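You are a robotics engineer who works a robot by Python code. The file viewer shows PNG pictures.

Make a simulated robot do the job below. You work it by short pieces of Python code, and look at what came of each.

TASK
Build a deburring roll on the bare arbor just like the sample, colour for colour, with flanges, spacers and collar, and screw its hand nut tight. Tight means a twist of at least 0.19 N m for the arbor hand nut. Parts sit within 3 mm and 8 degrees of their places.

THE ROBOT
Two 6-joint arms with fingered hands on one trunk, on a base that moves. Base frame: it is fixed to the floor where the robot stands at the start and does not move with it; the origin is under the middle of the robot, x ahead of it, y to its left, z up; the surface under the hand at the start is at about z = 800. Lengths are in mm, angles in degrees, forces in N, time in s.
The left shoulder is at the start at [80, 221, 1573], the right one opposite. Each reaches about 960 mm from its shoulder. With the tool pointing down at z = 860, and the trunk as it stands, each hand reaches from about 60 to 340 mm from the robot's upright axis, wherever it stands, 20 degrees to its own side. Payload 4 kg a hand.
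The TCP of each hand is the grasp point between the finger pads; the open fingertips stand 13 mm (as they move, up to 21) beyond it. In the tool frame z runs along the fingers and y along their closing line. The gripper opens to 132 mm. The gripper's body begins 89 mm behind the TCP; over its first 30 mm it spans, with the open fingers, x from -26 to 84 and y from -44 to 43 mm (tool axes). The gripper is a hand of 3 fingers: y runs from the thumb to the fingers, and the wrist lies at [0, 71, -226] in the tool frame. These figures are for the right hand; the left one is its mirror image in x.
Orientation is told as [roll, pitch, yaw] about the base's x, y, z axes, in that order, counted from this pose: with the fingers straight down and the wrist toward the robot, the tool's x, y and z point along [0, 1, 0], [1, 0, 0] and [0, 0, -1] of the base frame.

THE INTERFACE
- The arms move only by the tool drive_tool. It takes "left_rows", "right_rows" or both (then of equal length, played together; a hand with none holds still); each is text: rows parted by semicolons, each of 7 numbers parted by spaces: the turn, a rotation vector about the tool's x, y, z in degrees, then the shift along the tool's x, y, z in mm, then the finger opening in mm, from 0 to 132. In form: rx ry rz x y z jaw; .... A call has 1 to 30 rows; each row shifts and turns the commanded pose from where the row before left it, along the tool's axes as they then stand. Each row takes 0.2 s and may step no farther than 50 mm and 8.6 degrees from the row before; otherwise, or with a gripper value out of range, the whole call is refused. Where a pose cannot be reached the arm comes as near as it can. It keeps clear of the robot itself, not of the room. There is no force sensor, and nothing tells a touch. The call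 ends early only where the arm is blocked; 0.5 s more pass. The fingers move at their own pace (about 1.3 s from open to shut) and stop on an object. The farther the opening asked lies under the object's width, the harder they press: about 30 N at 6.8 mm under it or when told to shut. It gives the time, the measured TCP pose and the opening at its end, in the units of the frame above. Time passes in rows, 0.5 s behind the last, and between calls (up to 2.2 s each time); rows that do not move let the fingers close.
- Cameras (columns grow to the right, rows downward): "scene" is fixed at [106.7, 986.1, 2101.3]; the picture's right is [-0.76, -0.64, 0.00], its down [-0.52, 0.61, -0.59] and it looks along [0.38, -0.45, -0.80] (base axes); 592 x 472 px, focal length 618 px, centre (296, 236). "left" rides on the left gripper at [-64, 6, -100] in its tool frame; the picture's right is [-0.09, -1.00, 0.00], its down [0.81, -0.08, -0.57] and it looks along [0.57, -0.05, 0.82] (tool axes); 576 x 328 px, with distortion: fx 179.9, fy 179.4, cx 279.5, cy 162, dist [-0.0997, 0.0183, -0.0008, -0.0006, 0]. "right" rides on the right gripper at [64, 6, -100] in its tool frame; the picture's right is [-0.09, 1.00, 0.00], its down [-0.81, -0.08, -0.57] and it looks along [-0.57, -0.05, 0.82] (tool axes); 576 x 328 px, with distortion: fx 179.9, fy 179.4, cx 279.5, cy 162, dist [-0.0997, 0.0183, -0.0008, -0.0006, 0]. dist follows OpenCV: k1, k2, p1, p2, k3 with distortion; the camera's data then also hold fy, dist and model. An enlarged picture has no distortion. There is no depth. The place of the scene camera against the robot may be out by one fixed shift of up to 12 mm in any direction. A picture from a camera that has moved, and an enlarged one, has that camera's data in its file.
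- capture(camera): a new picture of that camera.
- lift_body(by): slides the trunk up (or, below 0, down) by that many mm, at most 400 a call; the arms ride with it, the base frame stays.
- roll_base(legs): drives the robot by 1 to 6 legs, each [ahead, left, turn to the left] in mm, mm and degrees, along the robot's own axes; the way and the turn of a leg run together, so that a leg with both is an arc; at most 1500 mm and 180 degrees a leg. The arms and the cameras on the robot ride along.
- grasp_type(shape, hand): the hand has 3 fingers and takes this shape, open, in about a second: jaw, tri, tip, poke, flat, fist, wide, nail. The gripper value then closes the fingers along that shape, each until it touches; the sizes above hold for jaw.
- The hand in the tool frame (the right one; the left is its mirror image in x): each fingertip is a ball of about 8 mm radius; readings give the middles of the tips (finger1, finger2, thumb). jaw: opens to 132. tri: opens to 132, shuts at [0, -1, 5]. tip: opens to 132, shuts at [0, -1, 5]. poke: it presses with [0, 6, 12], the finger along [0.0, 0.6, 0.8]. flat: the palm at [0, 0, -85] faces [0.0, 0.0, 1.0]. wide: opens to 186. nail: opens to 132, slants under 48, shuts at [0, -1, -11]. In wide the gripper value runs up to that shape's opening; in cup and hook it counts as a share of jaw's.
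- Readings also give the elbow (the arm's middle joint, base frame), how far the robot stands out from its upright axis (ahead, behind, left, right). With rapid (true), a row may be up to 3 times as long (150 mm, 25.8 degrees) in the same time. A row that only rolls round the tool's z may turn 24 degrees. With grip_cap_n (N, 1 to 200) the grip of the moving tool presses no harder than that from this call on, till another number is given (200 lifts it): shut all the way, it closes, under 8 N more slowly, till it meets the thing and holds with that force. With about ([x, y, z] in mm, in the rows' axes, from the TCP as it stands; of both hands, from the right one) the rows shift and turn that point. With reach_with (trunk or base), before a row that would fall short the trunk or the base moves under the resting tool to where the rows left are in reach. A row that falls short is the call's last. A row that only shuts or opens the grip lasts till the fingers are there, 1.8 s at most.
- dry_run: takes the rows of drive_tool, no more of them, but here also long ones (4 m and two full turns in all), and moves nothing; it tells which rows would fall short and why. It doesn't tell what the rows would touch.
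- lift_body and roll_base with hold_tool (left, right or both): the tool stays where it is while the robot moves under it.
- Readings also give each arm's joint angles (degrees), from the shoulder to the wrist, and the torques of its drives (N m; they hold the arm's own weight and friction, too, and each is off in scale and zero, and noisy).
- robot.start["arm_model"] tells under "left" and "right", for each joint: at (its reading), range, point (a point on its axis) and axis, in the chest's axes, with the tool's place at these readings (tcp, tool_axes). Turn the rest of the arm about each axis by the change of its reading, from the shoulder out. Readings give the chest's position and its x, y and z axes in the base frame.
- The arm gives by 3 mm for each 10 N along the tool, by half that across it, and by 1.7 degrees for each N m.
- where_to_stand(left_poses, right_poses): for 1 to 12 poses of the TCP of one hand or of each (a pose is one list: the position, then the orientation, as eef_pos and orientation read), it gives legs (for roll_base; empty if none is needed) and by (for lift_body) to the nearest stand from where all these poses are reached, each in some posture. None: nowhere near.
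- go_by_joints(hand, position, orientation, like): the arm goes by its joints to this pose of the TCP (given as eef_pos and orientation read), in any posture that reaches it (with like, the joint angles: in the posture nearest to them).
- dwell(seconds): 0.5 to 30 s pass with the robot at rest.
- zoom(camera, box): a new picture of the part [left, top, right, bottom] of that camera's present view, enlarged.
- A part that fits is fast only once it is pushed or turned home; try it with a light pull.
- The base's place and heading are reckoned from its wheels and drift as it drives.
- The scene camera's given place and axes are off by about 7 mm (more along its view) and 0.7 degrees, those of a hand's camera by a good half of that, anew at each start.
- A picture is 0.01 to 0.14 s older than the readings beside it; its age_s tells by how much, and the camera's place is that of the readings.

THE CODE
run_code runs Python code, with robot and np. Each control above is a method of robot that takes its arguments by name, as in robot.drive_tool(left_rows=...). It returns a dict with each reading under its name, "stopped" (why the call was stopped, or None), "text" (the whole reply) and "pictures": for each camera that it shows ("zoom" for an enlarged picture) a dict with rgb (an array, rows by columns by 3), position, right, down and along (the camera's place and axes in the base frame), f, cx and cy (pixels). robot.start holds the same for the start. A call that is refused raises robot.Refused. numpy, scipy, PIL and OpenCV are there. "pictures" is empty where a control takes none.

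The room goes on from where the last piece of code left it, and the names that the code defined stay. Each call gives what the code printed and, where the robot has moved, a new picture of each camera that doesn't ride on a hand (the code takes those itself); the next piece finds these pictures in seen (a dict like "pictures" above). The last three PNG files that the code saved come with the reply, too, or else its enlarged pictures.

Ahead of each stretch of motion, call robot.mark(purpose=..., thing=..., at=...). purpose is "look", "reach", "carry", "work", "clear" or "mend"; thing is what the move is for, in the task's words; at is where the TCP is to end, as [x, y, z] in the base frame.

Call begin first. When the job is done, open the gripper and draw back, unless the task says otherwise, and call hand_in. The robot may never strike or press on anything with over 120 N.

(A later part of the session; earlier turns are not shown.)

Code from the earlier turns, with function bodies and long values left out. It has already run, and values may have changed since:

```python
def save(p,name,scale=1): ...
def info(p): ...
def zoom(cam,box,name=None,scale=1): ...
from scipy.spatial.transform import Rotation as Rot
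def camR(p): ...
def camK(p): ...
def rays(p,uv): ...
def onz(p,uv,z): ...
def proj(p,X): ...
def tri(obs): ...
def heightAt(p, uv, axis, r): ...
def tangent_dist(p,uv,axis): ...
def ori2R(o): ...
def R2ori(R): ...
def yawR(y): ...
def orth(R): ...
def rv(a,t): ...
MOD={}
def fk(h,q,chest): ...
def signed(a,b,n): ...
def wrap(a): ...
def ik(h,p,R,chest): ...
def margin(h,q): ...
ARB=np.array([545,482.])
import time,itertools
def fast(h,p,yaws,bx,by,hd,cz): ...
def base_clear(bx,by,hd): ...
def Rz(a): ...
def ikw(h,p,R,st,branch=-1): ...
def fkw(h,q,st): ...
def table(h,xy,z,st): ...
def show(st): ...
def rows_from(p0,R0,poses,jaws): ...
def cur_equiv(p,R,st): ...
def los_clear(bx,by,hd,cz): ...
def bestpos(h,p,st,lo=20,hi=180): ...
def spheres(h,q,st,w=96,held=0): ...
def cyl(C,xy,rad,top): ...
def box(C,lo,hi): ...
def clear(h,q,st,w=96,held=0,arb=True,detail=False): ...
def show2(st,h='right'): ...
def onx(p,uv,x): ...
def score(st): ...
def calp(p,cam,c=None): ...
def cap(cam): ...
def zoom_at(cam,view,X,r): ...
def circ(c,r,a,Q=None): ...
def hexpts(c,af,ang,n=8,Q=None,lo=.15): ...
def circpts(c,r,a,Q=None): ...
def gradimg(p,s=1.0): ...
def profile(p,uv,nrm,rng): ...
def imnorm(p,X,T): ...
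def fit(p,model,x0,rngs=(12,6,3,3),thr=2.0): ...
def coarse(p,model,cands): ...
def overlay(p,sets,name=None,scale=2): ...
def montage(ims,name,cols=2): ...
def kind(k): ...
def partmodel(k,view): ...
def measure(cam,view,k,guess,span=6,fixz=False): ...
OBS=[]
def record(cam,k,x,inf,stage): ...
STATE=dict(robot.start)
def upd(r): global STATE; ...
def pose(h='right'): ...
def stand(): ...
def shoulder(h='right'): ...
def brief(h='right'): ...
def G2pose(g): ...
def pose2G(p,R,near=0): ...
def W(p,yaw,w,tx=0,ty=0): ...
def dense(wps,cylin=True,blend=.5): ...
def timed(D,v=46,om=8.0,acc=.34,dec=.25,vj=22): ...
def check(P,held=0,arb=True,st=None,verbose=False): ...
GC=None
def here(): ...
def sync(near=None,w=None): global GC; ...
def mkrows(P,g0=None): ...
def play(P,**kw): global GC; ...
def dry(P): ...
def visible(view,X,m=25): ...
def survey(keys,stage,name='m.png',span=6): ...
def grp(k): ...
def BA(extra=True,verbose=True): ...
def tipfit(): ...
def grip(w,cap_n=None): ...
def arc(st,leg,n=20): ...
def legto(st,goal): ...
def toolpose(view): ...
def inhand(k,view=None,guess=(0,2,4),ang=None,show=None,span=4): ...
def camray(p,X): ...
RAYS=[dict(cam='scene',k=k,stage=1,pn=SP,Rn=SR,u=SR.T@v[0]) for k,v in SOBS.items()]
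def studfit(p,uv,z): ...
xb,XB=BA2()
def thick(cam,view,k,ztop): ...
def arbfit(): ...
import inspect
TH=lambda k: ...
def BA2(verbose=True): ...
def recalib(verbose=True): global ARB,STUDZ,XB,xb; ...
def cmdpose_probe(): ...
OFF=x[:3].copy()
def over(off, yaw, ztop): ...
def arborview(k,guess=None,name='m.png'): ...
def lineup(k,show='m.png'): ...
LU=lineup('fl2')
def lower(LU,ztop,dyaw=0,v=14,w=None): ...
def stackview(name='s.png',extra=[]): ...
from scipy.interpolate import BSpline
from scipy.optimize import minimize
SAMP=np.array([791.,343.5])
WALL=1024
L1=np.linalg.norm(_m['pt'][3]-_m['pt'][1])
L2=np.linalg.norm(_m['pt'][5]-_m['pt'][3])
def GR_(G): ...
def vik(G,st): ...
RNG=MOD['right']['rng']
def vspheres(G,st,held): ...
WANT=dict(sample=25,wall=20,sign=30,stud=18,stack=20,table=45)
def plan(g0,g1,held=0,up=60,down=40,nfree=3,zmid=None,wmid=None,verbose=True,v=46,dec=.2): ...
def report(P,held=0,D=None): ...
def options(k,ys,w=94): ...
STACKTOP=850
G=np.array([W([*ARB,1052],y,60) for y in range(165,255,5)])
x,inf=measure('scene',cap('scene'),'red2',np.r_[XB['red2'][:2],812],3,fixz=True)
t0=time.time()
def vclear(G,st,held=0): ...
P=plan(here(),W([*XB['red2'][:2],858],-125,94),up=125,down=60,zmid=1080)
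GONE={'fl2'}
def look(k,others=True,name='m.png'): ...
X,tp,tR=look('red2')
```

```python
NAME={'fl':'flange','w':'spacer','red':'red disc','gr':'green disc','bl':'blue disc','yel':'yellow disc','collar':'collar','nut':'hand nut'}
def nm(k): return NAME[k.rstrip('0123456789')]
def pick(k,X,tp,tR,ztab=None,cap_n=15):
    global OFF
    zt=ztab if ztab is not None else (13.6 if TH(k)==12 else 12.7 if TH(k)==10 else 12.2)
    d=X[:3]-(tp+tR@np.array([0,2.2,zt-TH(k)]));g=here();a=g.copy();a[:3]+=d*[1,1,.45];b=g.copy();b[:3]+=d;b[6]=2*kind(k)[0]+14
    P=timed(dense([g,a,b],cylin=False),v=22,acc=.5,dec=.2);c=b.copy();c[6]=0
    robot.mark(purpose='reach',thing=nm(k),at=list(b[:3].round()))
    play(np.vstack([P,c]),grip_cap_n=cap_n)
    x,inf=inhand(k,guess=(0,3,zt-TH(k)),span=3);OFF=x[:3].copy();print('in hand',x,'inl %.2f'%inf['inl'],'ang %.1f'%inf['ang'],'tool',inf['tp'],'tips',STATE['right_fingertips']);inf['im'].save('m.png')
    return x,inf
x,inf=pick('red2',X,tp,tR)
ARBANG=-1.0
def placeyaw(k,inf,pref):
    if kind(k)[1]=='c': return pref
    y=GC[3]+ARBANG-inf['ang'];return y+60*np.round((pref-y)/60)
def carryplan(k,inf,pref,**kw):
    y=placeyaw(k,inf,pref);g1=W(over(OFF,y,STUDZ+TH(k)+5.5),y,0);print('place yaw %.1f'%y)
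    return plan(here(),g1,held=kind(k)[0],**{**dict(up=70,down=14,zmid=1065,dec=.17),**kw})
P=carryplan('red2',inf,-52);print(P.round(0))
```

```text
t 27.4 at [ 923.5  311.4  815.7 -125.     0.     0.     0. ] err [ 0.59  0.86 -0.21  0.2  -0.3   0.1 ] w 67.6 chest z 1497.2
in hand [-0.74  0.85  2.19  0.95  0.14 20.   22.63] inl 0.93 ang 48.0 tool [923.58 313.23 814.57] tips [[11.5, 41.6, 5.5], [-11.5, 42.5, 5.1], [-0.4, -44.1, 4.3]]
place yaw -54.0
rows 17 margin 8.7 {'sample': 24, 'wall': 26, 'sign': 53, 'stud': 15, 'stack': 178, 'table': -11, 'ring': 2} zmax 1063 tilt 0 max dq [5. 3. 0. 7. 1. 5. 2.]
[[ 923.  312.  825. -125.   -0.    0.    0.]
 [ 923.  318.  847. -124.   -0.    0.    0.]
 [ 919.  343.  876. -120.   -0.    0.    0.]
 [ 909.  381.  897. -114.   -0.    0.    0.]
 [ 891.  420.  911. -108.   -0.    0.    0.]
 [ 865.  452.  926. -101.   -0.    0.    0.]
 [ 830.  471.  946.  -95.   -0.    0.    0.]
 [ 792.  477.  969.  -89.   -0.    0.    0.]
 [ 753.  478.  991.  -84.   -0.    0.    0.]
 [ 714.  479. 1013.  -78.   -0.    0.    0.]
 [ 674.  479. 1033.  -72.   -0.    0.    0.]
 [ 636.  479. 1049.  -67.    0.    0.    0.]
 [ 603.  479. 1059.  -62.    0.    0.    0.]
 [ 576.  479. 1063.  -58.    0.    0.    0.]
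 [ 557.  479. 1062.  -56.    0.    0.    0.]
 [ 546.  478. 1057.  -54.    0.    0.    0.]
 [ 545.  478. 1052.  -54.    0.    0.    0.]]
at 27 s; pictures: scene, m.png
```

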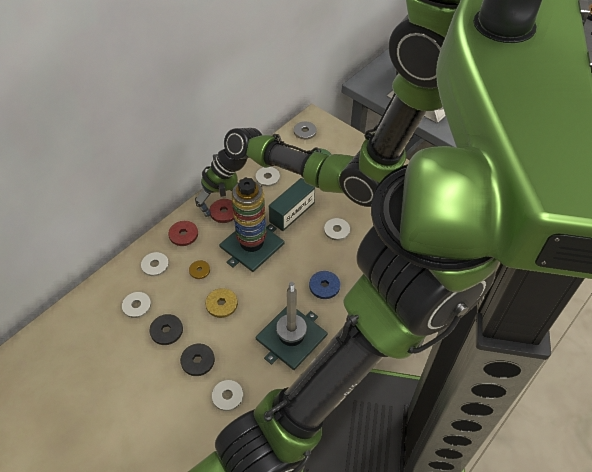

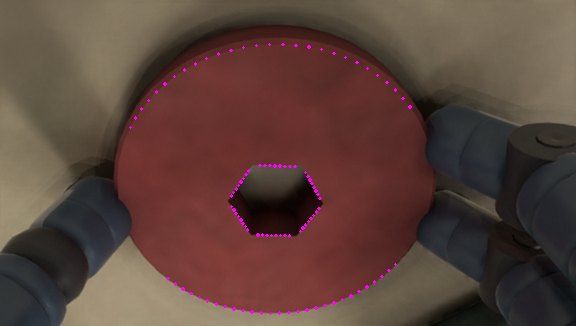

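```python
def inhand(k,view=None,guess=(0,2,3),span=3):
    view=view or cap('right');tp,tR=toolpose(view);R,typ,hs=kind(k);hs={'c':6.7 if k=='collar' else 11.8 if k[:2]=='fl' else 11.45,'h':20.}[typ];Re=R-(1.0 if typ=='h' else .45)
    p=zoom_at('right',view,tp+tR@np.array(guess,float),R+4);Fl=tR@np.diag([1,-1,-1.])
    a=np.radians(np.r_[np.arange(-55,56,4),np.arange(125,236,4)]);na=len(a)
    def m(x):
        Q=Fl@Rot.from_rotvec([x[3],x[4],0],degrees=True).as_matrix();c=tp+tR@x[:3]
        P,T=circpts(c,Re,a,Q)
        P2,T2=(circpts(c,x[5],np.linspace(0,2*np.pi,48,endpoint=False),Q) if typ=='c' else hexpts(c,x[5],x[6],8,Q))
        return np.r_[P,P2],np.r_[T,T2]
    g=np.arange(-span,span+.01,.5);x=np.r_[guess,0,0,hs,0]
    if typ=='h':
        x=coarse(p,lambda x:tuple(v[:na] for v in m(x)),[[guess[0]+i,guess[1]+j,guess[2],0,0,hs,0] for i in g for j in g])
        x=coarse(p,lambda x:tuple(v[na:] for v in m(x)),[[x[0]+i,x[1]+j,x[2],0,0,hs,t] for i in (-1,-.5,0,.5,1) for j in (-1,-.5,0,.5,1) for t in range(0,60,3)])
    else: x=coarse(p,m,[[guess[0]+i,guess[1]+j,guess[2],0,0,hs,0] for i in g for j in g])
    x,inf=fit(p,m,x,(5,3,2,2),thr=1.5);inf['p']=p;inf['im']=overlay(p,[(inf['uv'],'magenta')],scale=1)
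    Q=Fl@Rot.from_rotvec([x[3],x[4],0],degrees=True).as_matrix()
    inf['c']=tp+tR@x[:3];inf['n']=Q[:,2];v=Q@[np.cos(np.radians(x[6])),np.sin(np.radians(x[6])),0];inf['ang']=np.degrees(np.arctan2(v[1],v[0]))%60;inf['tp']=tp;inf['tR']=tR
    return x,inf
x,inf=inhand('red2',guess=OFF);OFF=x[:3].copy();print(x,inf['inl'],inf['ang'])
WANT['sample']=32
P=carryplan('red2',inf,-52)
def safe(P,held=0):
    q,mg,c=vclear(P,stand(),held);assert mg.min()>3 and c['sample'].min()>18 and c['wall'].min()>6 and c['sign'].min()>15 and c['stud'].min()>6,'unsafe'
    t=robot.dry_run(right_rows=mkrows(P[:30]))['text'].split('\n')[0];assert t.startswith('every row'),t
def carry(k,P):
    safe(P,kind(k)[0]);robot.mark(purpose='carry',thing=nm(k),at=list(P[-1,:3].round()));play(P);GONE.add(k)
carry('red2',P);LU=lineup('red2')
```

```text
[ 0.33  0.92  0.56  0.92  0.16 19.69 22.77] 0.9230769230769231 48.11925190064438
place yaw -54.1
rows 17 margin 8.7 {'sample': 31, 'wall': 24, 'sign': 53, 'stud': 15, 'stack': 176, 'table': -11, 'ring': 2} zmax 1063 tilt 0 max dq [5. 3. 0. 7. 1. 5. 2.]
t 31.3 at [ 543.7  477.8 1050.7  -54.1    0.     0.     0. ] err [ 1.82  2.07 -1.37 -0.28 -0.1  -0.3 ] w 67.3 chest z 1496.7
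red2 in hand [ 0.41  0.73  0.55  1.08  0.43 19.74 22.38] inl 0.95 | hand-cam shift [-0.7  -1.73] inl 0.76 | scene shift [-1.36 -1.83] inl 0.74 | d [-0.92 -1.82 -0.36] -> off [-0.75  1.06 15.89] tilt [ 1.2 -0.5] ang 58.0
at 31 s; pictures: scene, m.png
```

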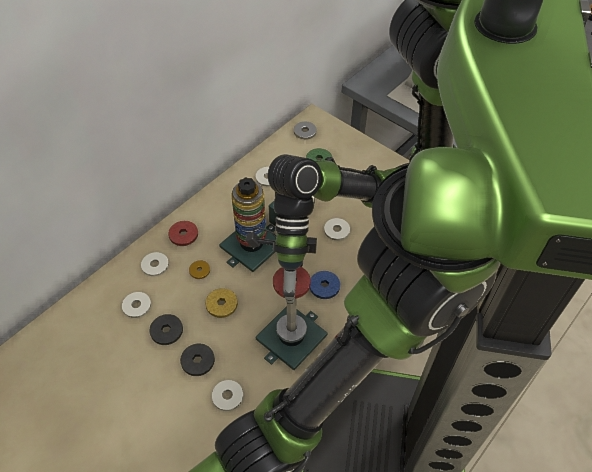

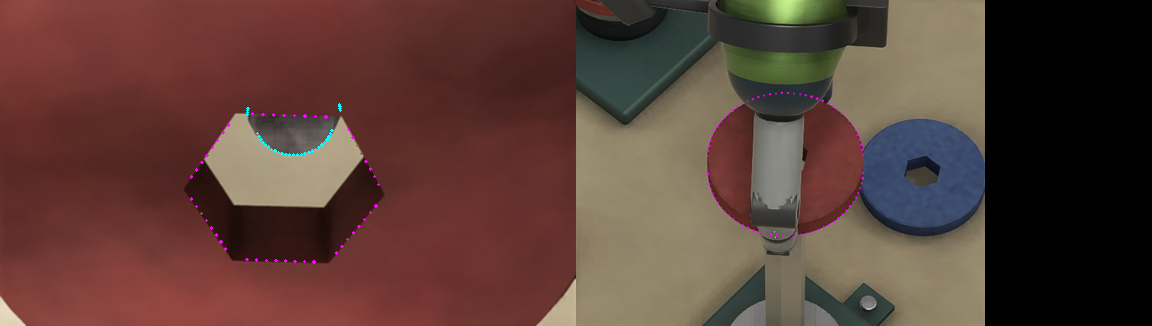

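```python
ARBANG=-0.8
def addstud(LU):
    if LU['ok']: RAYS.append(dict(cam='right',k='stud',stage=1,pn=LU['ph']['nom'][0],Rn=LU['ph']['nom'][1],u=camray(LU['ph'],LU['S1'])))
addstud(LU)
dy=float((ARBANG-LU['inf']['ang']+30)%60-30)
P=lower(LU,960,dy)
robot.mark(purpose='carry',thing='red disc',at=list(P[-1,:3].round()))
tq=STATE['right_joint torques'];play(P);print(tq,STATE['right_joint torques'])
V=cap('right');x,inf=inhand('red2',V,guess=OFF,span=1);print(x,inf['inl'],inf['c'],inf['tp'])
montage([overlay(zoom_at('right',V,inf['c'],15),[],scale=1),overlay(V,[],scale=1)],'m.png')
```

```text
rows 10 min margin 9.5 @0 min clear 105.4 @9 max dq [0. 1. 0. 2. 0. 2. 2.]
t 33.7 at [544.4 476.8 962.2 -52.9   0.    0.    0. ] err [ 0.38  1.44  0.13 -0.11 -0.1  -0.1 ] w 67.1 chest z 1496.7
[0.04, 2.81, -0.81, 6.06, 0.17, 0.3, 0.13] [-0.7, 0.11, -0.8, 5.8, -0.07, -0.16, 0.4]
[ 1.58 -0.73 -0.28 -1.17  0.64 19.58 30.37] 0.3557692307692308 [546.17 479.96 962.79] [545.35 478.42 962.51]
at 34 s; pictures: scene, m.png
```

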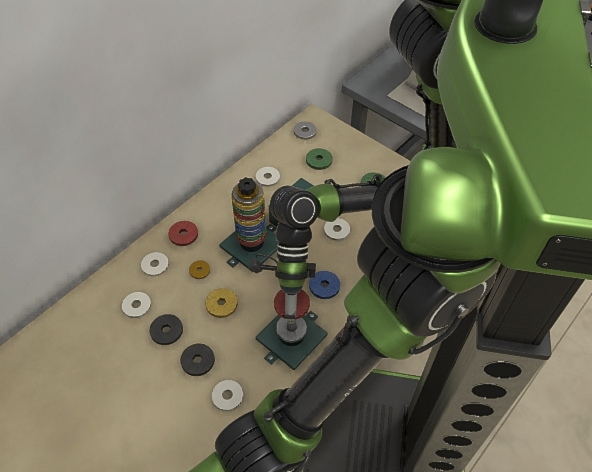

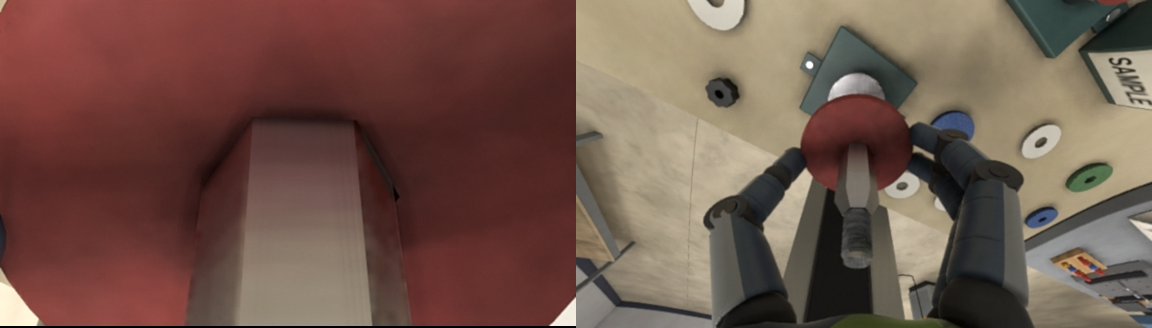

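```python
def seat(k,zexp,name='m.png'):
    ps=stackview();R,typ,_=kind(k);Re=R-(.9 if typ=='h' else .45);vv=ps['position']-np.r_[ARB,zexp];b0=np.arctan2(vv[1],vv[0]);lat=np.array([-np.sin(b0),np.cos(b0)])
    a=np.linspace(0,2*np.pi,90,endpoint=False);m=lambda y:circpts(np.r_[ARB+lat*y[1],y[0]],Re,a)
    y=coarse(ps,m,[[z,l] for z in np.arange(zexp-3,min(zexp+150,1030),.5) for l in (-.7,0,.7)]);y,i=fit(ps,m,y,(2,1.5))
    print('seat',k,'top %.1f expected %.1f lateral %.1f inl %.2f'%(y[0],zexp,y[1],i['inl']));im=overlay(ps,[(i['uv'][::2],'magenta')],scale=1)
    if name: im.save(name)
    return y[0],im
robot.mark(purpose='clear',thing='red disc',at=list(GC[:3].round()))
grip(90);STACKTOP=862;seat('red2',862)
recalib()
for k in ('w6','w7','w3','w5','w4','w1','w2','bl2','gr1','yel1'): options(k,range(-180,10,15),86)
```

```text
t 34.8 at [544.4 476.8 962.2 -52.9   0.    0.   90. ] err [ 0.58  1.24 -0.37  0.09 -0.   -0.1 ] w 88.3 chest z 1496.7
tips [[11.7, 51.2, 4.9], [-12.0, 52.9, 5.5], [0.7, -54.1, 3.7]]
seat red2 top 859.3 expected 862.0 lateral -0.1 inl 0.33
cal [-0.52 -2.   -1.96 -0.19 -0.21 -0.21] sd [0.69 0.75 0.74 0.13 0.11 0.12] 
scene [-5.96  6.89  8.94  0.31  0.31 -0.09] scale% [-0.92 -0.43 -0.63 -1.22] ztab 800.33 drift [ 0.39 -1.81  0.15] cost 20.1 n 45 
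stud [ 544.97  478.94 1032.42] [0.8  0.73 0.97]
w6 -180:6/118ri -165:2/105st -150:-1/92st -135:-3/84st -120:-2/82st -105:2/85st -90:15/94st -75:3/106st -60:15/97st -45:18/87st -30:20/83st -15:23/84st 0:18/91st
w7 -180:-45/136sa -165:-60/116sa -150:-71/117sa -135:-56/139sa -120:-42/112st -105:-28/101st -90:-14/111st -75:0/139st -60:0/179st -45:0/187st -30:0/178st -15:0/173st 0:0/174st
w3 -180:29/51st -165:38/42st -150:47/35st -135:39/25st -120:20/13st -105:-1/4st -90:7/0st -75:28/1st -60:43/8st -45:43/17st -30:34/23st -15:25/33st 0:17/47st
w5 -180:18/28si -165:27/30si -150:28/37si -135:30/46si -120:26/52si -105:17/48si -90:8/46si -75:1/46si -60:-4/49si -45:-9/38si -30:-12/31si -15:-13/27si 0:-13/28si
w4 -180:3/29si -165:24/28si -150:43/32si -135:43/39wa -120:34/27wa -105:25/18wa -90:17/15wa -75:9/15wa -60:3/17wa -45:-1/2wa -30:-4/-8wa -15:-6/-15wa 0:-6/-17wa
w1 -180:29/13wa -165:25/15wa -150:2/21wa -135:5/20wa -120:27/8wa -105:27/0wa -90:14/-3wa -75:-1/-2wa -60:-18/-1wa -45:-35/-15wa -30:-52/-27wa -15:-66/-34wa 0:-78/-36wa
w2 -180:-9/67wa -165:2/69wa -150:10/75wa -135:-3/75wa -120:12/62wa -105:5/54wa -90:-4/50wa -75:-19/51wa -60:-35/53wa -45:-53/38wa -30:-71/27wa -15:-87/20wa 0:-101/17wa
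bl2 -180:26/86ri -165:24/86ri -150:22/86ri -135:4/86st -120:21/71st -105:22/59st -90:25/51st -75:27/50st -60:26/56st -45:16/66st -30:8/79sa -15:1/67sa 0:-3/61sa
gr1 -180:32/87si -165:41/87si -150:39/87si -135:30/87si -120:21/84si -105:12/70si -90:5/60si -75:0/56si -60:-4/59si -45:-7/69si -30:-8/60wa -15:-8/53wa 0:-5/51wa
yel1 -180:43/40st -165:41/44st -150:23/54st -135:1/65sa -120:6/62sa -105:27/47sa -90:45/35sa -75:41/29sa -60:31/31sa -45:22/35sa -30:14/42sa -15:6/53sa 0:0/63sa
at 35 s; pictures: scene, m.png
```

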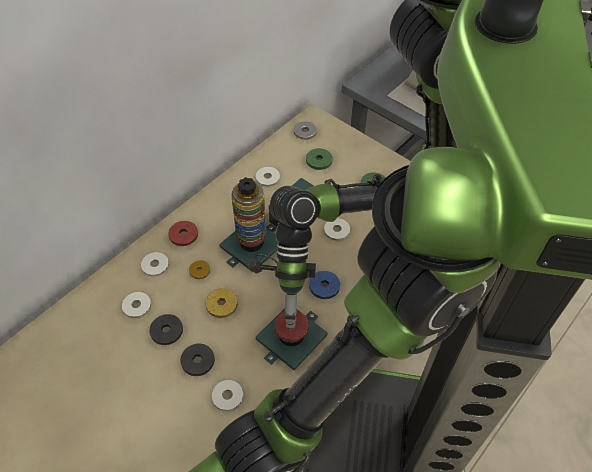

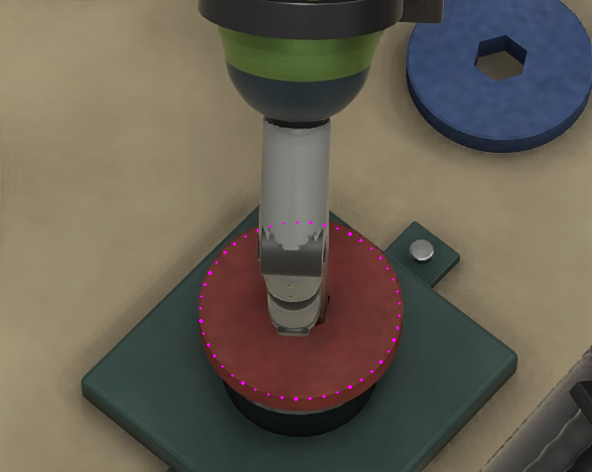

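```python
GC[:3]+=[.8,1.4,-.5]
def reach(k,yaw,z=858,**kw):
    w=2*kind(k)[0]+18;g1=W([*XB[k][:2],z],yaw,w)
    P=plan(here(),g1,**{**dict(up=max(1085-GC[2],25),down=60,zmid=1060),**kw});safe(P)
    robot.mark(purpose='reach',thing=nm(k),at=[*XB[k][:2].round(),813]);play(P);return look(k,name='l.png')
X,tp,tR=reach('w6',-25)
print('abs z',X[2],'GC z after',GC[2]+X[2]-(tp[2]-(12.0-8)))
x,inf=pick('w6',X,tp,tR,ztab=12.0)
```

```text
rows 14 margin 7.9 {'sample': 169, 'wall': 383, 'sign': 243, 'stud': 15, 'stack': 86, 'table': 31, 'ring': 0} zmax 1064 tilt 0 max dq [9. 6. 0. 5. 2. 5. 9.]
t 38.0 at [445.9 313.2 858.  -25.    0.    0.   86. ] err [-1.03 -1.2   1.2   0.1   0.3  -0.1 ] w 85.5 chest z 1496.6
w6 [446.45 314.11 808.8   11.37   0.  ] inl 1.00 vs map [0.52 0.91 0.43] tool [444.86 312.29 859.68] tool-GC [-1.07 -0.91  1.68]
abs z 808.7984708868177 GC z after 811.1153661879137
t 40.6 at [445.5 316.  811.1 -25.    0.    0.    0. ] err [-1.63 -0.06  2.98  0.1  -0.1  -0.2 ] w 63.9 chest z 1496.6
in hand [ 0.19  2.47  4.1   0.18 -0.04 11.23  0.  ] inl 0.94 ang 5.1 tool [444.21 316.02 814.33] tips [[12.4, 40.3, 5.4], [-12.1, 41.2, 5.0], [0.3, -39.9, 3.6]]
at 41 s; pictures: scene, l.png, m.png
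```

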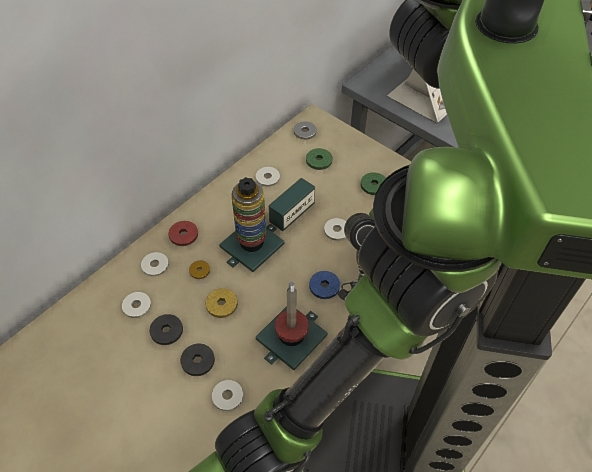

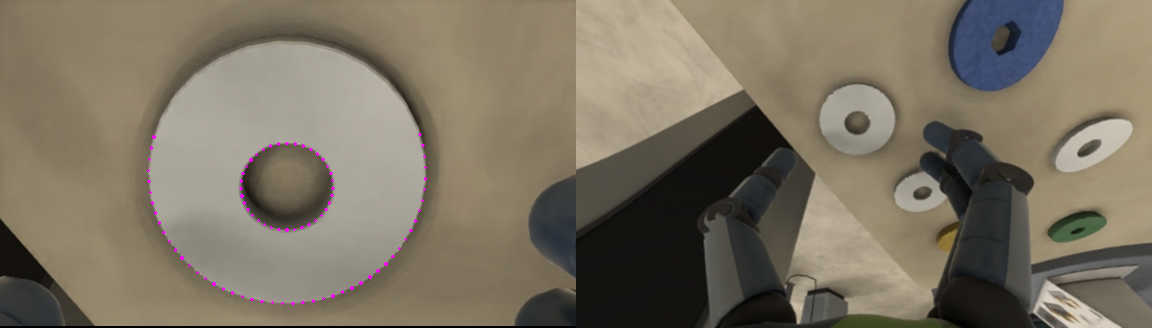

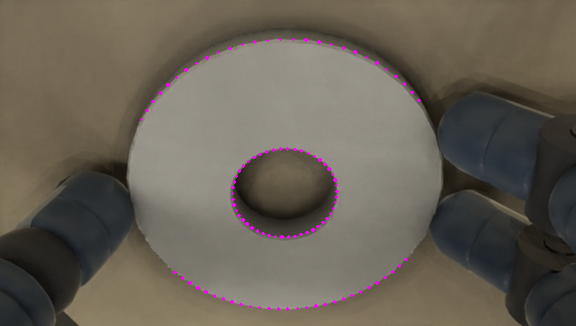

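```python
P=carryplan('w6',inf,-50);carry('w6',P);LU=lineup('w6')
```

```text
place yaw -50.0
rows 13 margin 8.0 {'sample': 187, 'wall': 383, 'sign': 249, 'stud': 13, 'stack': 80, 'table': -15, 'ring': 0} zmax 1063 tilt 0 max dq [5. 6. 0. 6. 1. 4. 9.]
t 43.7 at [ 543.2  480.7 1050.   -50.     0.     0.     0. ] err [-1.54  0.09  0.59  0.2  -0.1  -0.3 ] w 0.1 chest z 1496.6
w6 in hand [ 0.81  3.37  2.   -2.62 -2.29 11.42  0.  ] inl 0.17 | hand-cam shift [2.89 0.29] inl 0.38 | scene shift [-4.23  3.22] inl 0.10 | d [0. 0. 0.] -> off [ 0.73 -1.6  16.13] tilt [-3.3  0.9] ang 40.2
at 44 s; pictures: scene, m.png
```

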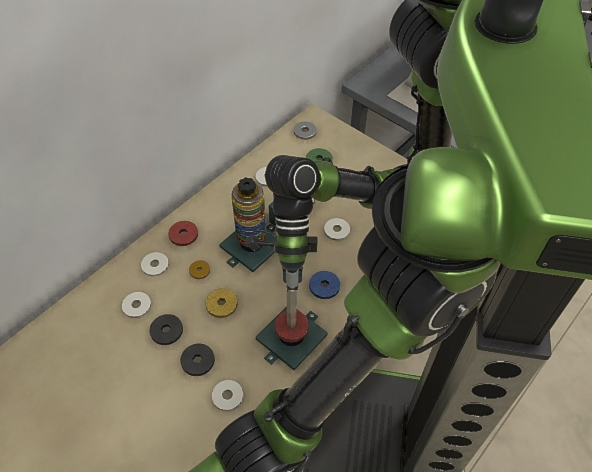

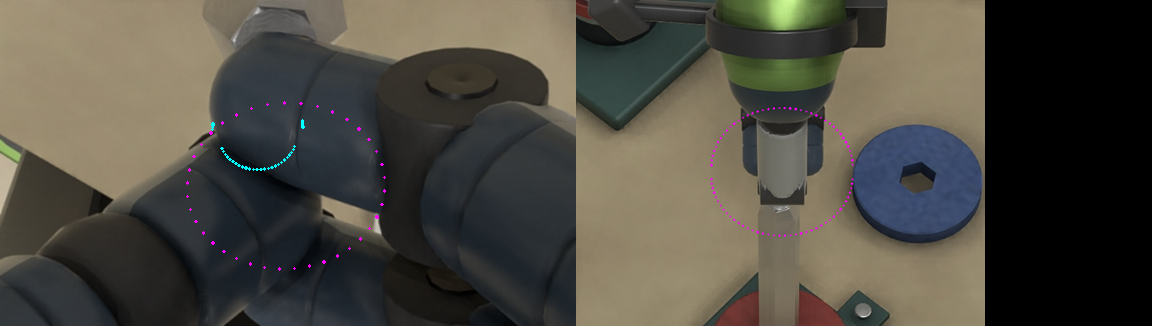

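```python
GONE.discard('w6')
V=cap('right');save(V,'v.png',2);print(proj(V,XB['w6']),proj(V,XB['w7']),STATE['right_fingertips'])
```

```text
[314.72 160.99] [355.   176.32] [[12.3, 3.2, 3.3], [-12.2, 3.1, 4.1], [0.1, -2.4, 2.9]]
at 44 s; pictures: v.png
```

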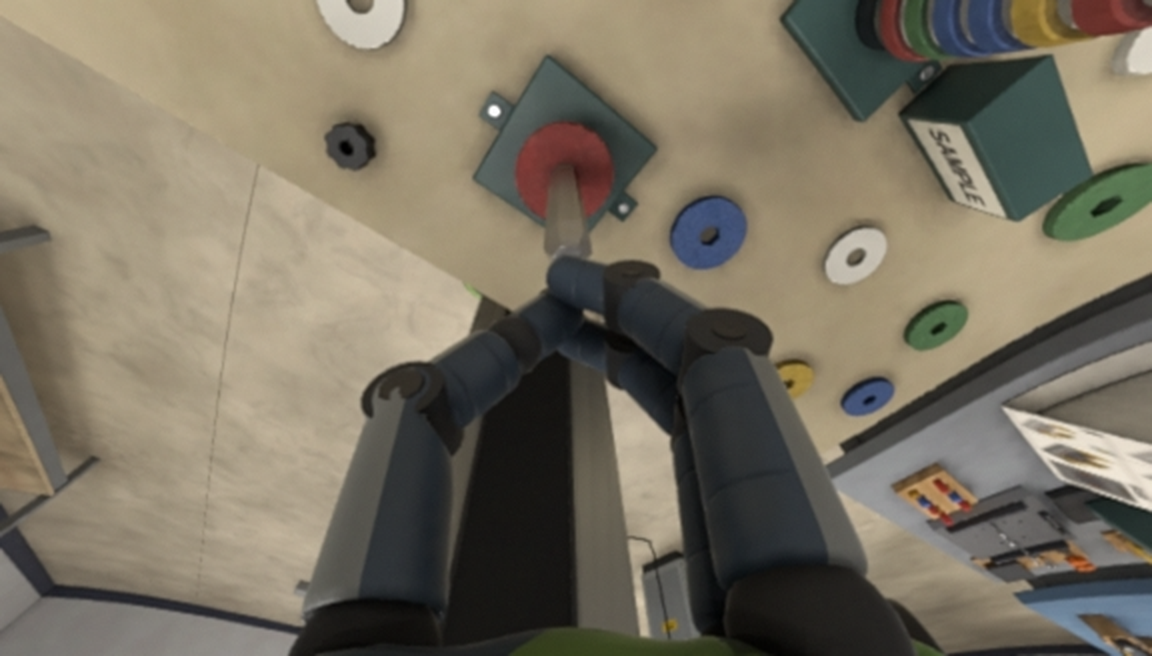

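```python
P=plan(here(),W([*XB['w6'][:2],858],-25,84),up=22,down=60,zmid=1000);print(P[:6].round());
robot.mark(purpose='mend',thing='spacer',at=[446,314,813])
t=robot.dry_run(right_rows=mkrows(P))['text'].split('\n')[0];assert t.startswith('every row')
play(P);V=cap('right');save(V,'v.png',2)
x,inf=measure('right',V,'w6',XB['w6'],10);print(x,inf['inl'],XB['w6'])
```

```text
rows 13 margin 8.0 {'sample': 203, 'wall': 383, 'sign': 243, 'stud': 4, 'stack': 112, 'table': 31, 'ring': 0} zmax 1063 tilt 0 max dq [5. 7. 0. 4. 2. 4. 9.]
[[ 540.  481. 1058.  -50.   -0.    0.    3.]
 [ 526.  484. 1063.  -48.   -0.    0.   14.]
 [ 503.  485. 1061.  -45.   -0.    0.   32.]
 [ 478.  482. 1054.  -42.   -0.    0.   54.]
 [ 457.  468. 1039.  -39.   -0.    0.   75.]
 [ 458.  436. 1009.  -36.    0.    0.   84.]]
t 46.7 at [445.9 313.2 858.  -25.    0.    0.   84. ] err [-1.03 -1.1   0.5  -0.3   0.3  -0.2 ] w 84.3 chest z 1497.6
[449.37 315.17 807.96  11.38   0.  ] 1.0 [445.93 313.2  808.37]
at 47 s; pictures: scene, v.png
```

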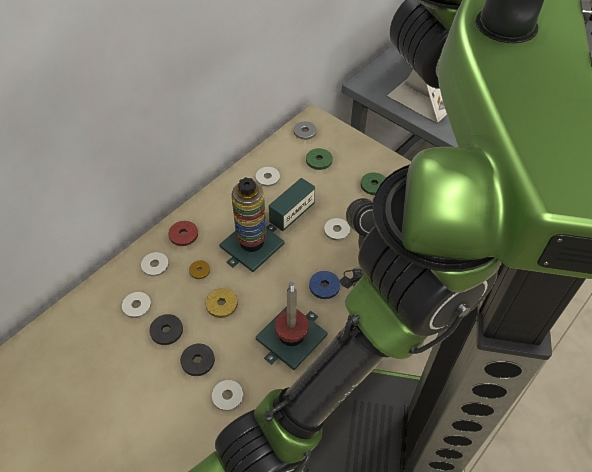

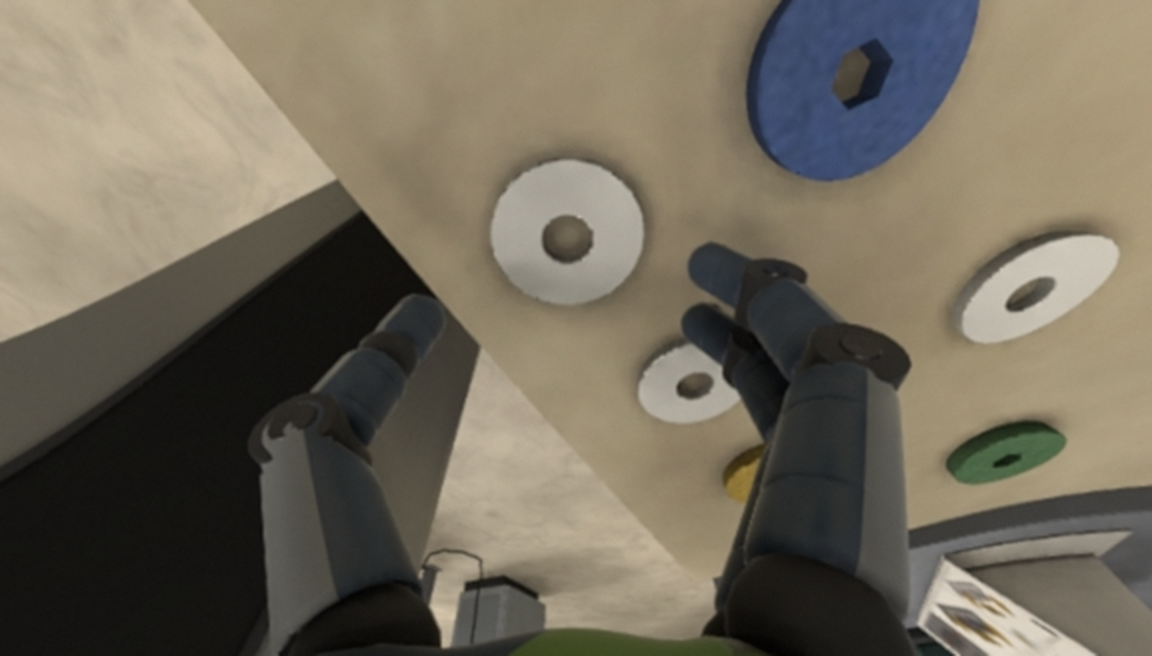

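```python
X=x.copy();X[:3]=inf['p']['position']+(x[:3]-inf['p']['position'])*(1+xb[13]);tp,tR=toolpose(V)
for o in OBS+RAYS:
    if o['k']=='w6': o['k']='w66'
GONE.add('w66')
d=X[:3]-(tp+tR@np.array([0,2.2,4.7]));g=here();a=g.copy();a[:3]+=d*[1,1,.45];a[4]=-.8;b=g.copy();b[:3]+=d;b[4]=-.8;b[6]=78;print(b)
b[2]=min(b[2],811.8)
P=timed(dense([g,a,b],cylin=False),v=22,acc=.5,dec=.2);c=b.copy();c[6]=0
play(np.vstack([P,c]),grip_cap_n=5);print(STATE['right_fingertips'],STATE['right_joint torques'])
x,inf=inhand('w6',guess=(0,2.5,4.5));OFF=x[:3].copy();print(x,inf['inl'],inf['tp'])
def tipview(name='m.png'):
    a=zoom('right',[305,110,401,185]);b=zoom('right',[180,130,276,185]);montage([overlay(b,[],scale=1),overlay(a,[],scale=1)],name)
tipview()
```

```text
[448.71 317.72 811.82 -25.    -0.8    0.    78.  ]
t 49.0 at [448.7 317.7 811.8 -25.   -0.8   0.    0. ] err [-3.01 -0.22  2.8  -0.2   0.5   0.1 ] w 63.5 chest z 1497.6
[[11.7, 41.0, 5.0], [-12.4, 37.3, 4.4], [-0.8, -42.1, 4.3]] [-0.24, -5.61, -0.86, 4.16, -0.27, -0.02, 0.16]
[ 1.04  0.04  3.94  0.42  0.08 11.22  0.  ] 0.9423076923076923 [446.59 317.39 813.86]
at 49 s; pictures: scene, m.png
```

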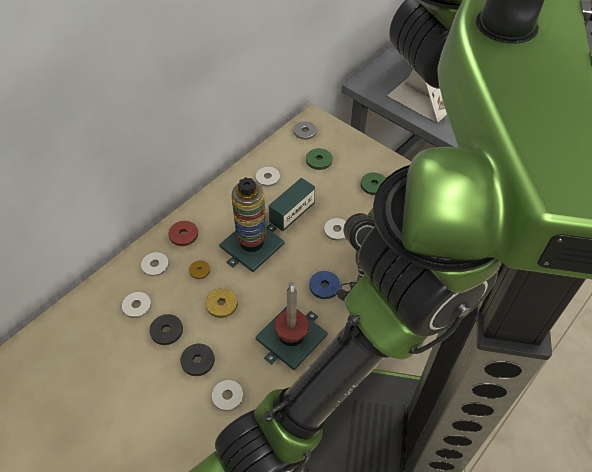

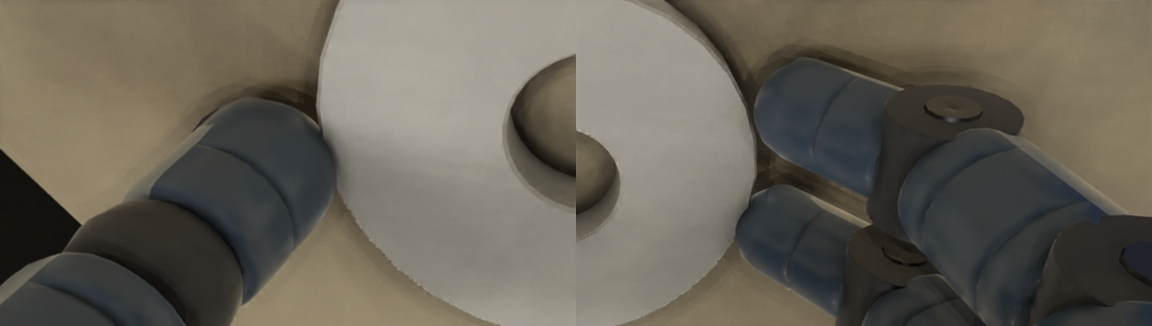

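```python
g=here();P=np.array([g+[0,0,z,0,0,0,0] for z in (1,2,3,5,10,17)])
play(P);print(STATE['right_fingertips'])
x,inf=inhand('w6',guess=(0,1.5,4.5));print(x,inf['inl'],inf['tp'],inf['c'])
tipview()
```

```text
t 50.7 at [448.7 317.7 828.8 -25.   -0.8   0.    0. ] err [-1.71 -1.82  0.9  -0.1   0.3  -0.1 ] w 60.6 chest z 1497.6
[[12.1, 38.1, 5.0], [-11.6, 36.8, 5.4], [-0.1, -39.8, 3.8]]
[ 1.18 -0.    4.15  0.33 -1.64 11.25  0.  ] 0.7884615384615384 [446.15 316.38 829.35] [446.69 317.43 825.2 ]
at 51 s; pictures: scene, m.png
```

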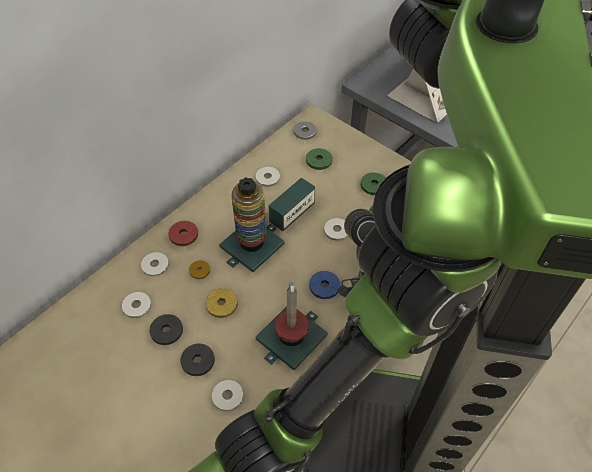

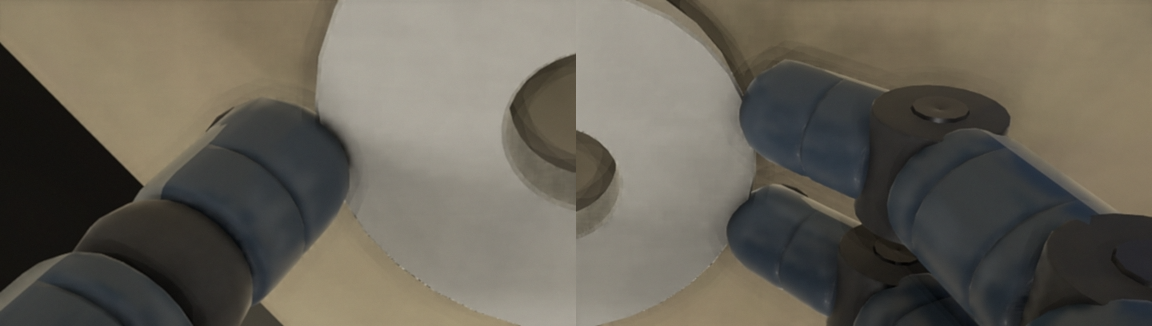

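```python
x2,inf=inhand('w6',guess=x[:3]);print(x2,inf['inl']);OFF=x2[:3].copy()
assert inf['inl']>.6 and abs(x2[2]-x[2])<.6
P=carryplan('w6',inf,-50,v=38,up=55);carry('w6',P);assert STATE['right_gripper_width']>50;LU=lineup('w6')
```

```text
[ 1.35 -0.04  3.82  0.54 -1.95 11.25  0.  ] 0.7884615384615384
place yaw -50.0
rows 14 margin 7.9 {'sample': 185, 'wall': 382, 'sign': 246, 'stud': 13, 'stack': 88, 'table': 1, 'ring': 0} zmax 1062 tilt 1 max dq [5. 5. 0. 5. 1. 4. 8.]
t 54.0 at [ 544.   478.  1049.7  -50.     0.     0.     0. ] err [-0.66 -0.75 -0.34  0.1   0.3  -0.3 ] w 60.3 chest z 1497.6
w6 in hand [ 1.45 -0.05  4.18  0.8  -1.87 11.23  0.  ] inl 0.81 | hand-cam shift [0.09 0.21] inl 0.91 | scene shift [-1.89 -0.07] inl 0.55 | d [-0.76 -0.42 -1.61] -> off [-1.64 -0.25 11.55] tilt [-0.6 -1.8] ang 40.0
at 54 s; pictures: scene, m.png
```

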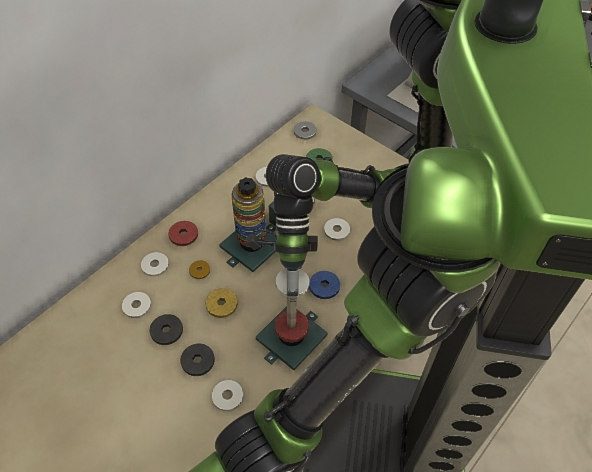

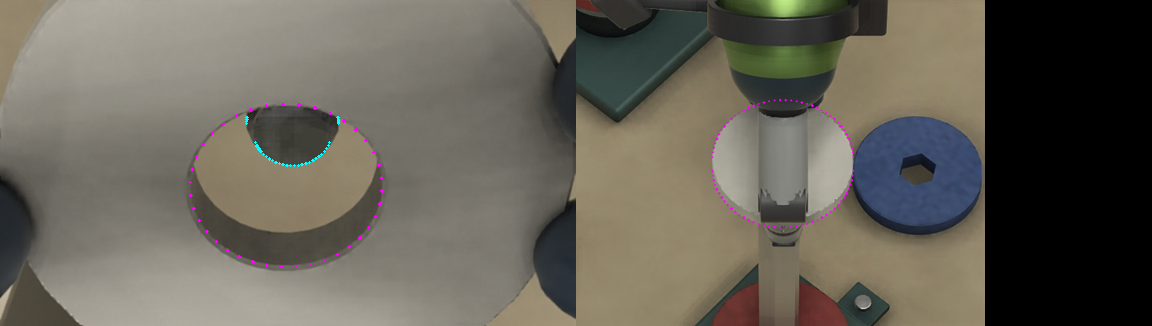

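```python
src=inspect.getsource(inhand) if False else None
RE=lambda k:37.15 if kind(k)[1]=='h' else 33.85 if k[0]=='w' else kind(k)[0]-.45
def inhand(k,view=None,guess=(0,2,3),span=3):
    view=view or cap('right');tp,tR=toolpose(view);R,typ,hs=kind(k);hs={'c':6.7 if k=='collar' else 11.8 if k[:2]=='fl' else 11.35,'h':19.8}[typ];Re=RE(k)
    p=zoom_at('right',view,tp+tR@np.array(guess,float),R+4);Fl=tR@np.diag([1,-1,-1.])
    a=np.radians(np.r_[np.arange(-55,56,4),np.arange(125,236,4)]);na=len(a)
    def m(x):
        Q=Fl@Rot.from_rotvec([x[3],x[4],0],degrees=True).as_matrix();c=tp+tR@x[:3]
        P,T=circpts(c,Re,a,Q)
        P2,T2=(circpts(c,x[5],np.linspace(0,2*np.pi,48,endpoint=False),Q) if typ=='c' else hexpts(c,x[5],x[6],8,Q))
        return np.r_[P,P2],np.r_[T,T2]
    g=np.arange(-span,span+.01,.5);x=np.r_[guess,0,0,hs,0]
    if typ=='h':
        x=coarse(p,lambda x:tuple(v[:na] for v in m(x)),[[guess[0]+i,guess[1]+j,guess[2],0,0,hs,0] for i in g for j in g])
        x=coarse(p,lambda x:tuple(v[na:] for v in m(x)),[[x[0]+i,x[1]+j,x[2],0,0,hs,t] for i in (-1,-.5,0,.5,1) for j in (-1,-.5,0,.5,1) for t in range(0,60,3)])
    else: x=coarse(p,m,[[guess[0]+i,guess[1]+j,guess[2],0,0,hs,0] for i in g for j in g])
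    x,inf=fit(p,m,x,(5,3,2,2),thr=1.5);inf['p']=p;inf['im']=overlay(p,[(inf['uv'],'magenta')],scale=1)
    Q=Fl@Rot.from_rotvec([x[3],x[4],0],degrees=True).as_matrix()
    inf['c']=tp+tR@x[:3];inf['n']=Q[:,2];v=Q@[np.cos(np.radians(x[6])),np.sin(np.radians(x[6])),0];inf['ang']=np.degrees(np.arctan2(v[1],v[0]))%60;inf['tp']=tp;inf['tR']=tR
    return x,inf
LU=lineup('w6',show=None)
def seat(k,zexp,name='m.png'):
    ps=stackview();R,typ,_=kind(k);ch=1 if typ=='h' else .4;vv=ps['position']-np.r_[ARB,zexp];b0=np.arctan2(vv[1],vv[0]);lat=np.array([-np.sin(b0),np.cos(b0)])
    def m(y):
        c=np.r_[ARB+lat*y[1],y[0]];P,T=circpts(c,RE(k),b0+np.linspace(1.3,2*np.pi-1.3,50));P2,T2=circpts(c-[0,0,TH(k)-ch],R,b0+np.linspace(-1.3,1.3,30));P3,T3=circpts(c-[0,0,ch],R,b0+np.linspace(-1.2,1.2,20));return np.r_[P,P2,P3],np.r_[T,T2,T3]
    y=coarse(ps,m,[[z,l] for z in np.arange(zexp-3,min(zexp+150,1030),.5) for l in (-.7,0,.7)]);y,i=fit(ps,m,y,(2,1.5))
    print('seat',k,'top %.1f expected %.1f lateral %.1f inl %.2f'%(y[0],zexp,y[1],i['inl']));im=overlay(ps,[(i['uv'][::2],'magenta')],scale=1)
    if name: im.save(name)
    return y[0],im
def put(k,LU,wopen,name='s.png'):
    global STACKTOP
    addstud(LU);dy=float((ARBANG-LU['inf']['ang']+30)%60-30) if kind(k)[1]=='h' else 0
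    assert LU['ok'] and abs(dy)<8 and np.linalg.norm(LU['off'][:2])<4.5
    zs=STACKTOP+TH(k);ztop=max(961-LU['x'][2],zs+1.5)
    P=lower(LU,ztop,dy);robot.mark(purpose='carry',thing=nm(k),at=list(P[-1,:3].round()))
    c=P[-1].copy();c[6]=wopen;play(np.vstack([P,c]));STACKTOP=zs
    z,im=seat(k,zs,name);assert abs(z-zs)<3.5,'not seated';return z
put('w6',LU,90)
```

```text
w6 in hand [ 2.8   0.02  4.38  0.91  0.53 12.1   0.  ] inl 0.56 | hand-cam shift [0.09 0.23] inl 0.91 | scene shift [-2.9  -0.92] inl 0.62 | d [-1.21 -0.83 -2.37] -> off [-1.02  0.16 10.58] tilt [ 1.3 -0.4] ang 40.1
rows 10 min margin 10.3 @0 min clear 106.6 @9 max dq [0. 1. 0. 2. 0. 2. 2.]
t 56.9 at [545.  477.9 963.4 -50.    0.    0.   90. ] err [-0.58 -0.59 -0.95  0.2   0.1  -0.2 ] w 91.2 chest z 1497.6
seat w6 top 871.0 expected 870.0 lateral 0.1 inl 0.83
at 57 s; pictures: scene, s.png
```

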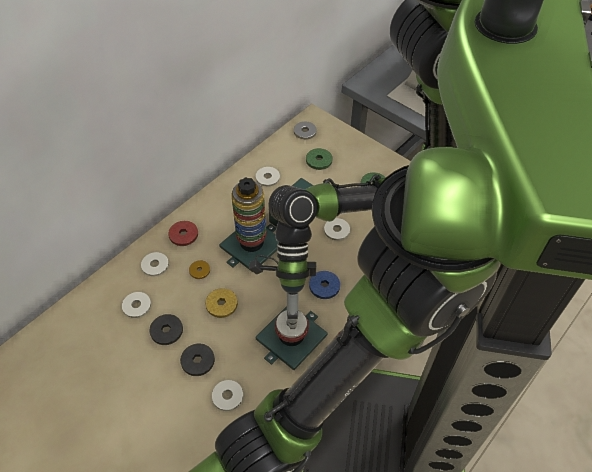

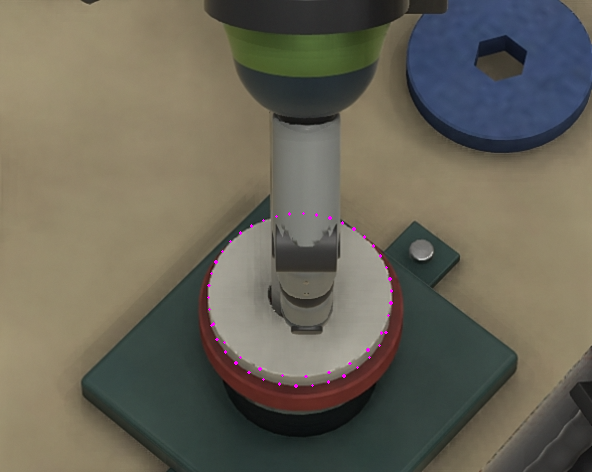

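```python
RE=lambda k:37.15 if kind(k)[1]=='h' else 33.5 if k[0]=='w' else kind(k)[0]-.45
def inhand(k,view=None,guess=(0,2,3),span=3):
    view=view or cap('right');tp,tR=toolpose(view);R,typ,hs=kind(k);hs={'c':6.7 if k=='collar' else 11.8 if k[:2]=='fl' else 11.25,'h':19.8}[typ];Re=RE(k)
    p=zoom_at('right',view,tp+tR@np.array(guess,float),R+4);Fl=tR@np.diag([1,-1,-1.])
    a=np.radians(np.r_[np.arange(-55,56,4),np.arange(125,236,4)]);na=len(a)
    def m(x):
        Q=Fl@Rot.from_rotvec([x[3],x[4],0],degrees=True).as_matrix();c=tp+tR@x[:3]
        P,T=circpts(c,Re,a,Q)
        P2,T2=(circpts(c,x[5],np.linspace(0,2*np.pi,48,endpoint=False),Q) if typ=='c' else hexpts(c,x[5],x[6],8,Q))
        return np.r_[P,P2],np.r_[T,T2]
    g=np.arange(-span,span+.01,.5);x=np.r_[guess,0,0,hs,0]
    if typ=='h':
        x=coarse(p,lambda x:tuple(v[:na] for v in m(x)),[[guess[0]+i,guess[1]+j,guess[2],0,0,hs,0] for i in g for j in g])
        x=coarse(p,lambda x:tuple(v[na:] for v in m(x)),[[x[0]+i,x[1]+j,x[2],0,0,hs,t] for i in (-1,-.5,0,.5,1) for j in (-1,-.5,0,.5,1) for t in range(0,60,3)])
    else: x=coarse(p,m,[[guess[0]+i,guess[1]+j,guess[2],0,0,hs,0] for i in g for j in g])
    best=None
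    for dx,ty,rg in [(0,0,(5,3,2,2)),(0,0,(3,2,2)),(0,-2,(3,2,2)),(0,2,(3,2,2)),(.6,0,(3,2,2)),(-.6,0,(3,2,2))]:
        y,i=fit(p,m,x+[dx,0,0,0,ty,0,0],rg,thr=1.5);sc=i['inl']-.3*abs(y[5]-hs)
        if best is None or sc>best[0]: best=(sc,y,i)
    _,x,inf=best;inf['p']=p;inf['im']=overlay(p,[(inf['uv'],'magenta')],scale=1)
    Q=Fl@Rot.from_rotvec([x[3],x[4],0],degrees=True).as_matrix()
    inf['c']=tp+tR@x[:3];inf['n']=Q[:,2];v=Q@[np.cos(np.radians(x[6])),np.sin(np.radians(x[6])),0];inf['ang']=np.degrees(np.arctan2(v[1],v[0]))%60;inf['tp']=tp;inf['tR']=tR
    return x,inf
def lineup(k,show='m.png'):
    V=cap('right');x,inf=inhand(k,V,guess=OFF,span=2);c=inf['c'];S=np.r_[ARB,STUDZ]
    ph=zoom_at('right',V,c,15);v=ph['position']-S;a0=np.arctan2(v[1],v[0]);a=a0+np.pi+np.linspace(-1.2,1.2,26)
    m=lambda y:circpts([y[0],y[1],STUDZ],5.0,a)
    g=np.arange(-3.6,3.7,.3);y=coarse(ph,m,[[S[0]+i,S[1]+j] for i in g for j in g]);y,i1=fit(ph,m,y,(4,3,2),thr=1.2)
    S1=np.r_[y,STUDZ];u1=S1-ph['position'];u1/=np.linalg.norm(u1)
    sv=cap('scene');R=kind(k)[0];ps=zoom_at('scene',sv,c,R+6);vv=ps['position']-c;b0=np.arctan2(vv[1],vv[0]);ch=1.0 if kind(k)[1]=='h' else .5
    def m2(y):
        P,T=circpts([y[0],y[1],c[2]-ch*.5],R-ch*.3,b0+np.linspace(1.6,2*np.pi-1.6,40));P2,T2=circpts([y[0],y[1],c[2]-TH(k)+ch],R,b0+np.linspace(-1.5,1.5,40))
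        return np.r_[P,P2],np.r_[T,T2]
    g=np.arange(-3.5,3.6,.5);y2=coarse(ps,m2,[[c[0]+i,c[1]+j] for i in g for j in g]);y2,i2=fit(ps,m2,y2,(3,2,2))
    C2=np.r_[y2,c[2]];u2=C2-ps['position'];u2/=np.linalg.norm(u2);lat=np.array([-np.sin(b0),np.cos(b0),0]);al=np.cross(u2,lat)
    M1=np.eye(3)-np.outer(u1,u1);M2=np.outer(lat,lat)/.35**2+np.outer(al,al)/(.6 if ch==1 else 1.2)**2;w1=1/.2**2 if i1['inl']>.6 else 0;w2=1 if i2['inl']>.35 else 0
    d=np.linalg.solve(w1*M1+w2*M2+np.eye(3)/.8**2,w1*M1@(S-S1)+w2*M2@(C2-c));off=c+d-S
    print(k,'in hand',x.round(2),'inl %.2f'%inf['inl'],'| hand-cam shift',(S-S1)[:2],'inl %.2f'%i1['inl'],'| scene shift',(C2-c)[:2],'inl %.2f'%i2['inl'],'| d',d,'-> off',off,'tilt',(inf['n'][:2]*57.3).round(1),'ang %.1f'%inf['ang'])
    hole=(circ(c,x[5],np.linspace(0,6.28,40)) if kind(k)[1]=='c' else hexpts(c,x[5],inf['ang'])[0])
    if show: montage([overlay(ph,[(i1['uv'],'cyan'),(proj(ph,hole),'magenta')],scale=1),overlay(ps,[(i2['uv'],'magenta')],scale=1).resize((409,326))],show)
    return dict(off=off,x=x,inf=inf,tool=inf['tp']+d,ok=w1>0 and inf['inl']>.6,ok2=w2>0,S1=S1,ph=ph)
def fetchdisc(k,yaw,pref,z=858,rk={},ck={}):
    X,tp,tR=reach(k,yaw,z,**rk);x,inf=pick(k,X,tp,tR,ztab=13.9 if TH(k)==12 else 13.2,cap_n=10);assert inf['inl']>.6 and 55<STATE['right_gripper_width']<76
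    P=carryplan(k,inf,pref,**ck);carry(k,P);assert STATE['right_gripper_width']>50;return lineup(k)
LU=fetchdisc('gr1',-137,-52)
```

```text
rows 22 margin 7.9 {'sample': 31, 'wall': 110, 'sign': 71, 'stud': 16, 'stack': 80, 'table': 31, 'ring': -1} zmax 1089 tilt 4 max dq [9. 4. 0. 7. 1. 6. 5.]
t 62.3 at [ 849.9   -2.7  858.  -137.     0.     0.    94. ] err [-2.37  0.59  0.1   0.2   0.    0.1 ] w 94.6 chest z 1496.7
gr1 [850.39  -2.79 813.19  19.87  34.88] inl 0.95 vs map [ 0.51 -0.1   0.89] tool [847.15  -2.65 857.93] tool-GC [-2.73  0.04 -0.07]
t 65.4 at [ 854.7   -1.3  815.2 -137.     0.     0.     0. ] err [-2.01 -0.28 -1.16  0.2   0.    0.1 ] w 68.4 chest z 1496.7
in hand [-1.23  0.96  0.94  0.34  0.15 19.76 21.81] inl 0.97 ang 35.0 tool [852.19  -2.   814.57] tips [[11.4, 42.7, 4.4], [-12.2, 43.3, 5.4], [-0.5, -44.2, 4.0]]
place yaw -52.8
rows 21 margin 7.9 {'sample': 31, 'wall': 105, 'sign': 48, 'stud': 15, 'stack': 166, 'table': -11, 'ring': 5} zmax 1087 tilt 2 max dq [9. 3. 0. 9. 1. 5. 5.]
t 70.4 at [ 545.4  480.4 1050.9  -52.8    0.     0.     0. ] err [-0.97  0.85  1.04  0.18  0.2  -0.  ] w 68.4 chest z 1496.0
gr1 in hand [-1.03  0.72  1.15  0.59  0.67 19.87 21.76] inl 0.95 | hand-cam shift [-0.88 -0.  ] inl 0.92 | scene shift [-0.72 -0.3 ] inl 0.75 | d [-0.79 -0.    0.13] -> off [-1.38  1.11 18.06] tilt [ 1.  -0.2] ang 59.1
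at 70 s; pictures: scene, l.png, m.png
```

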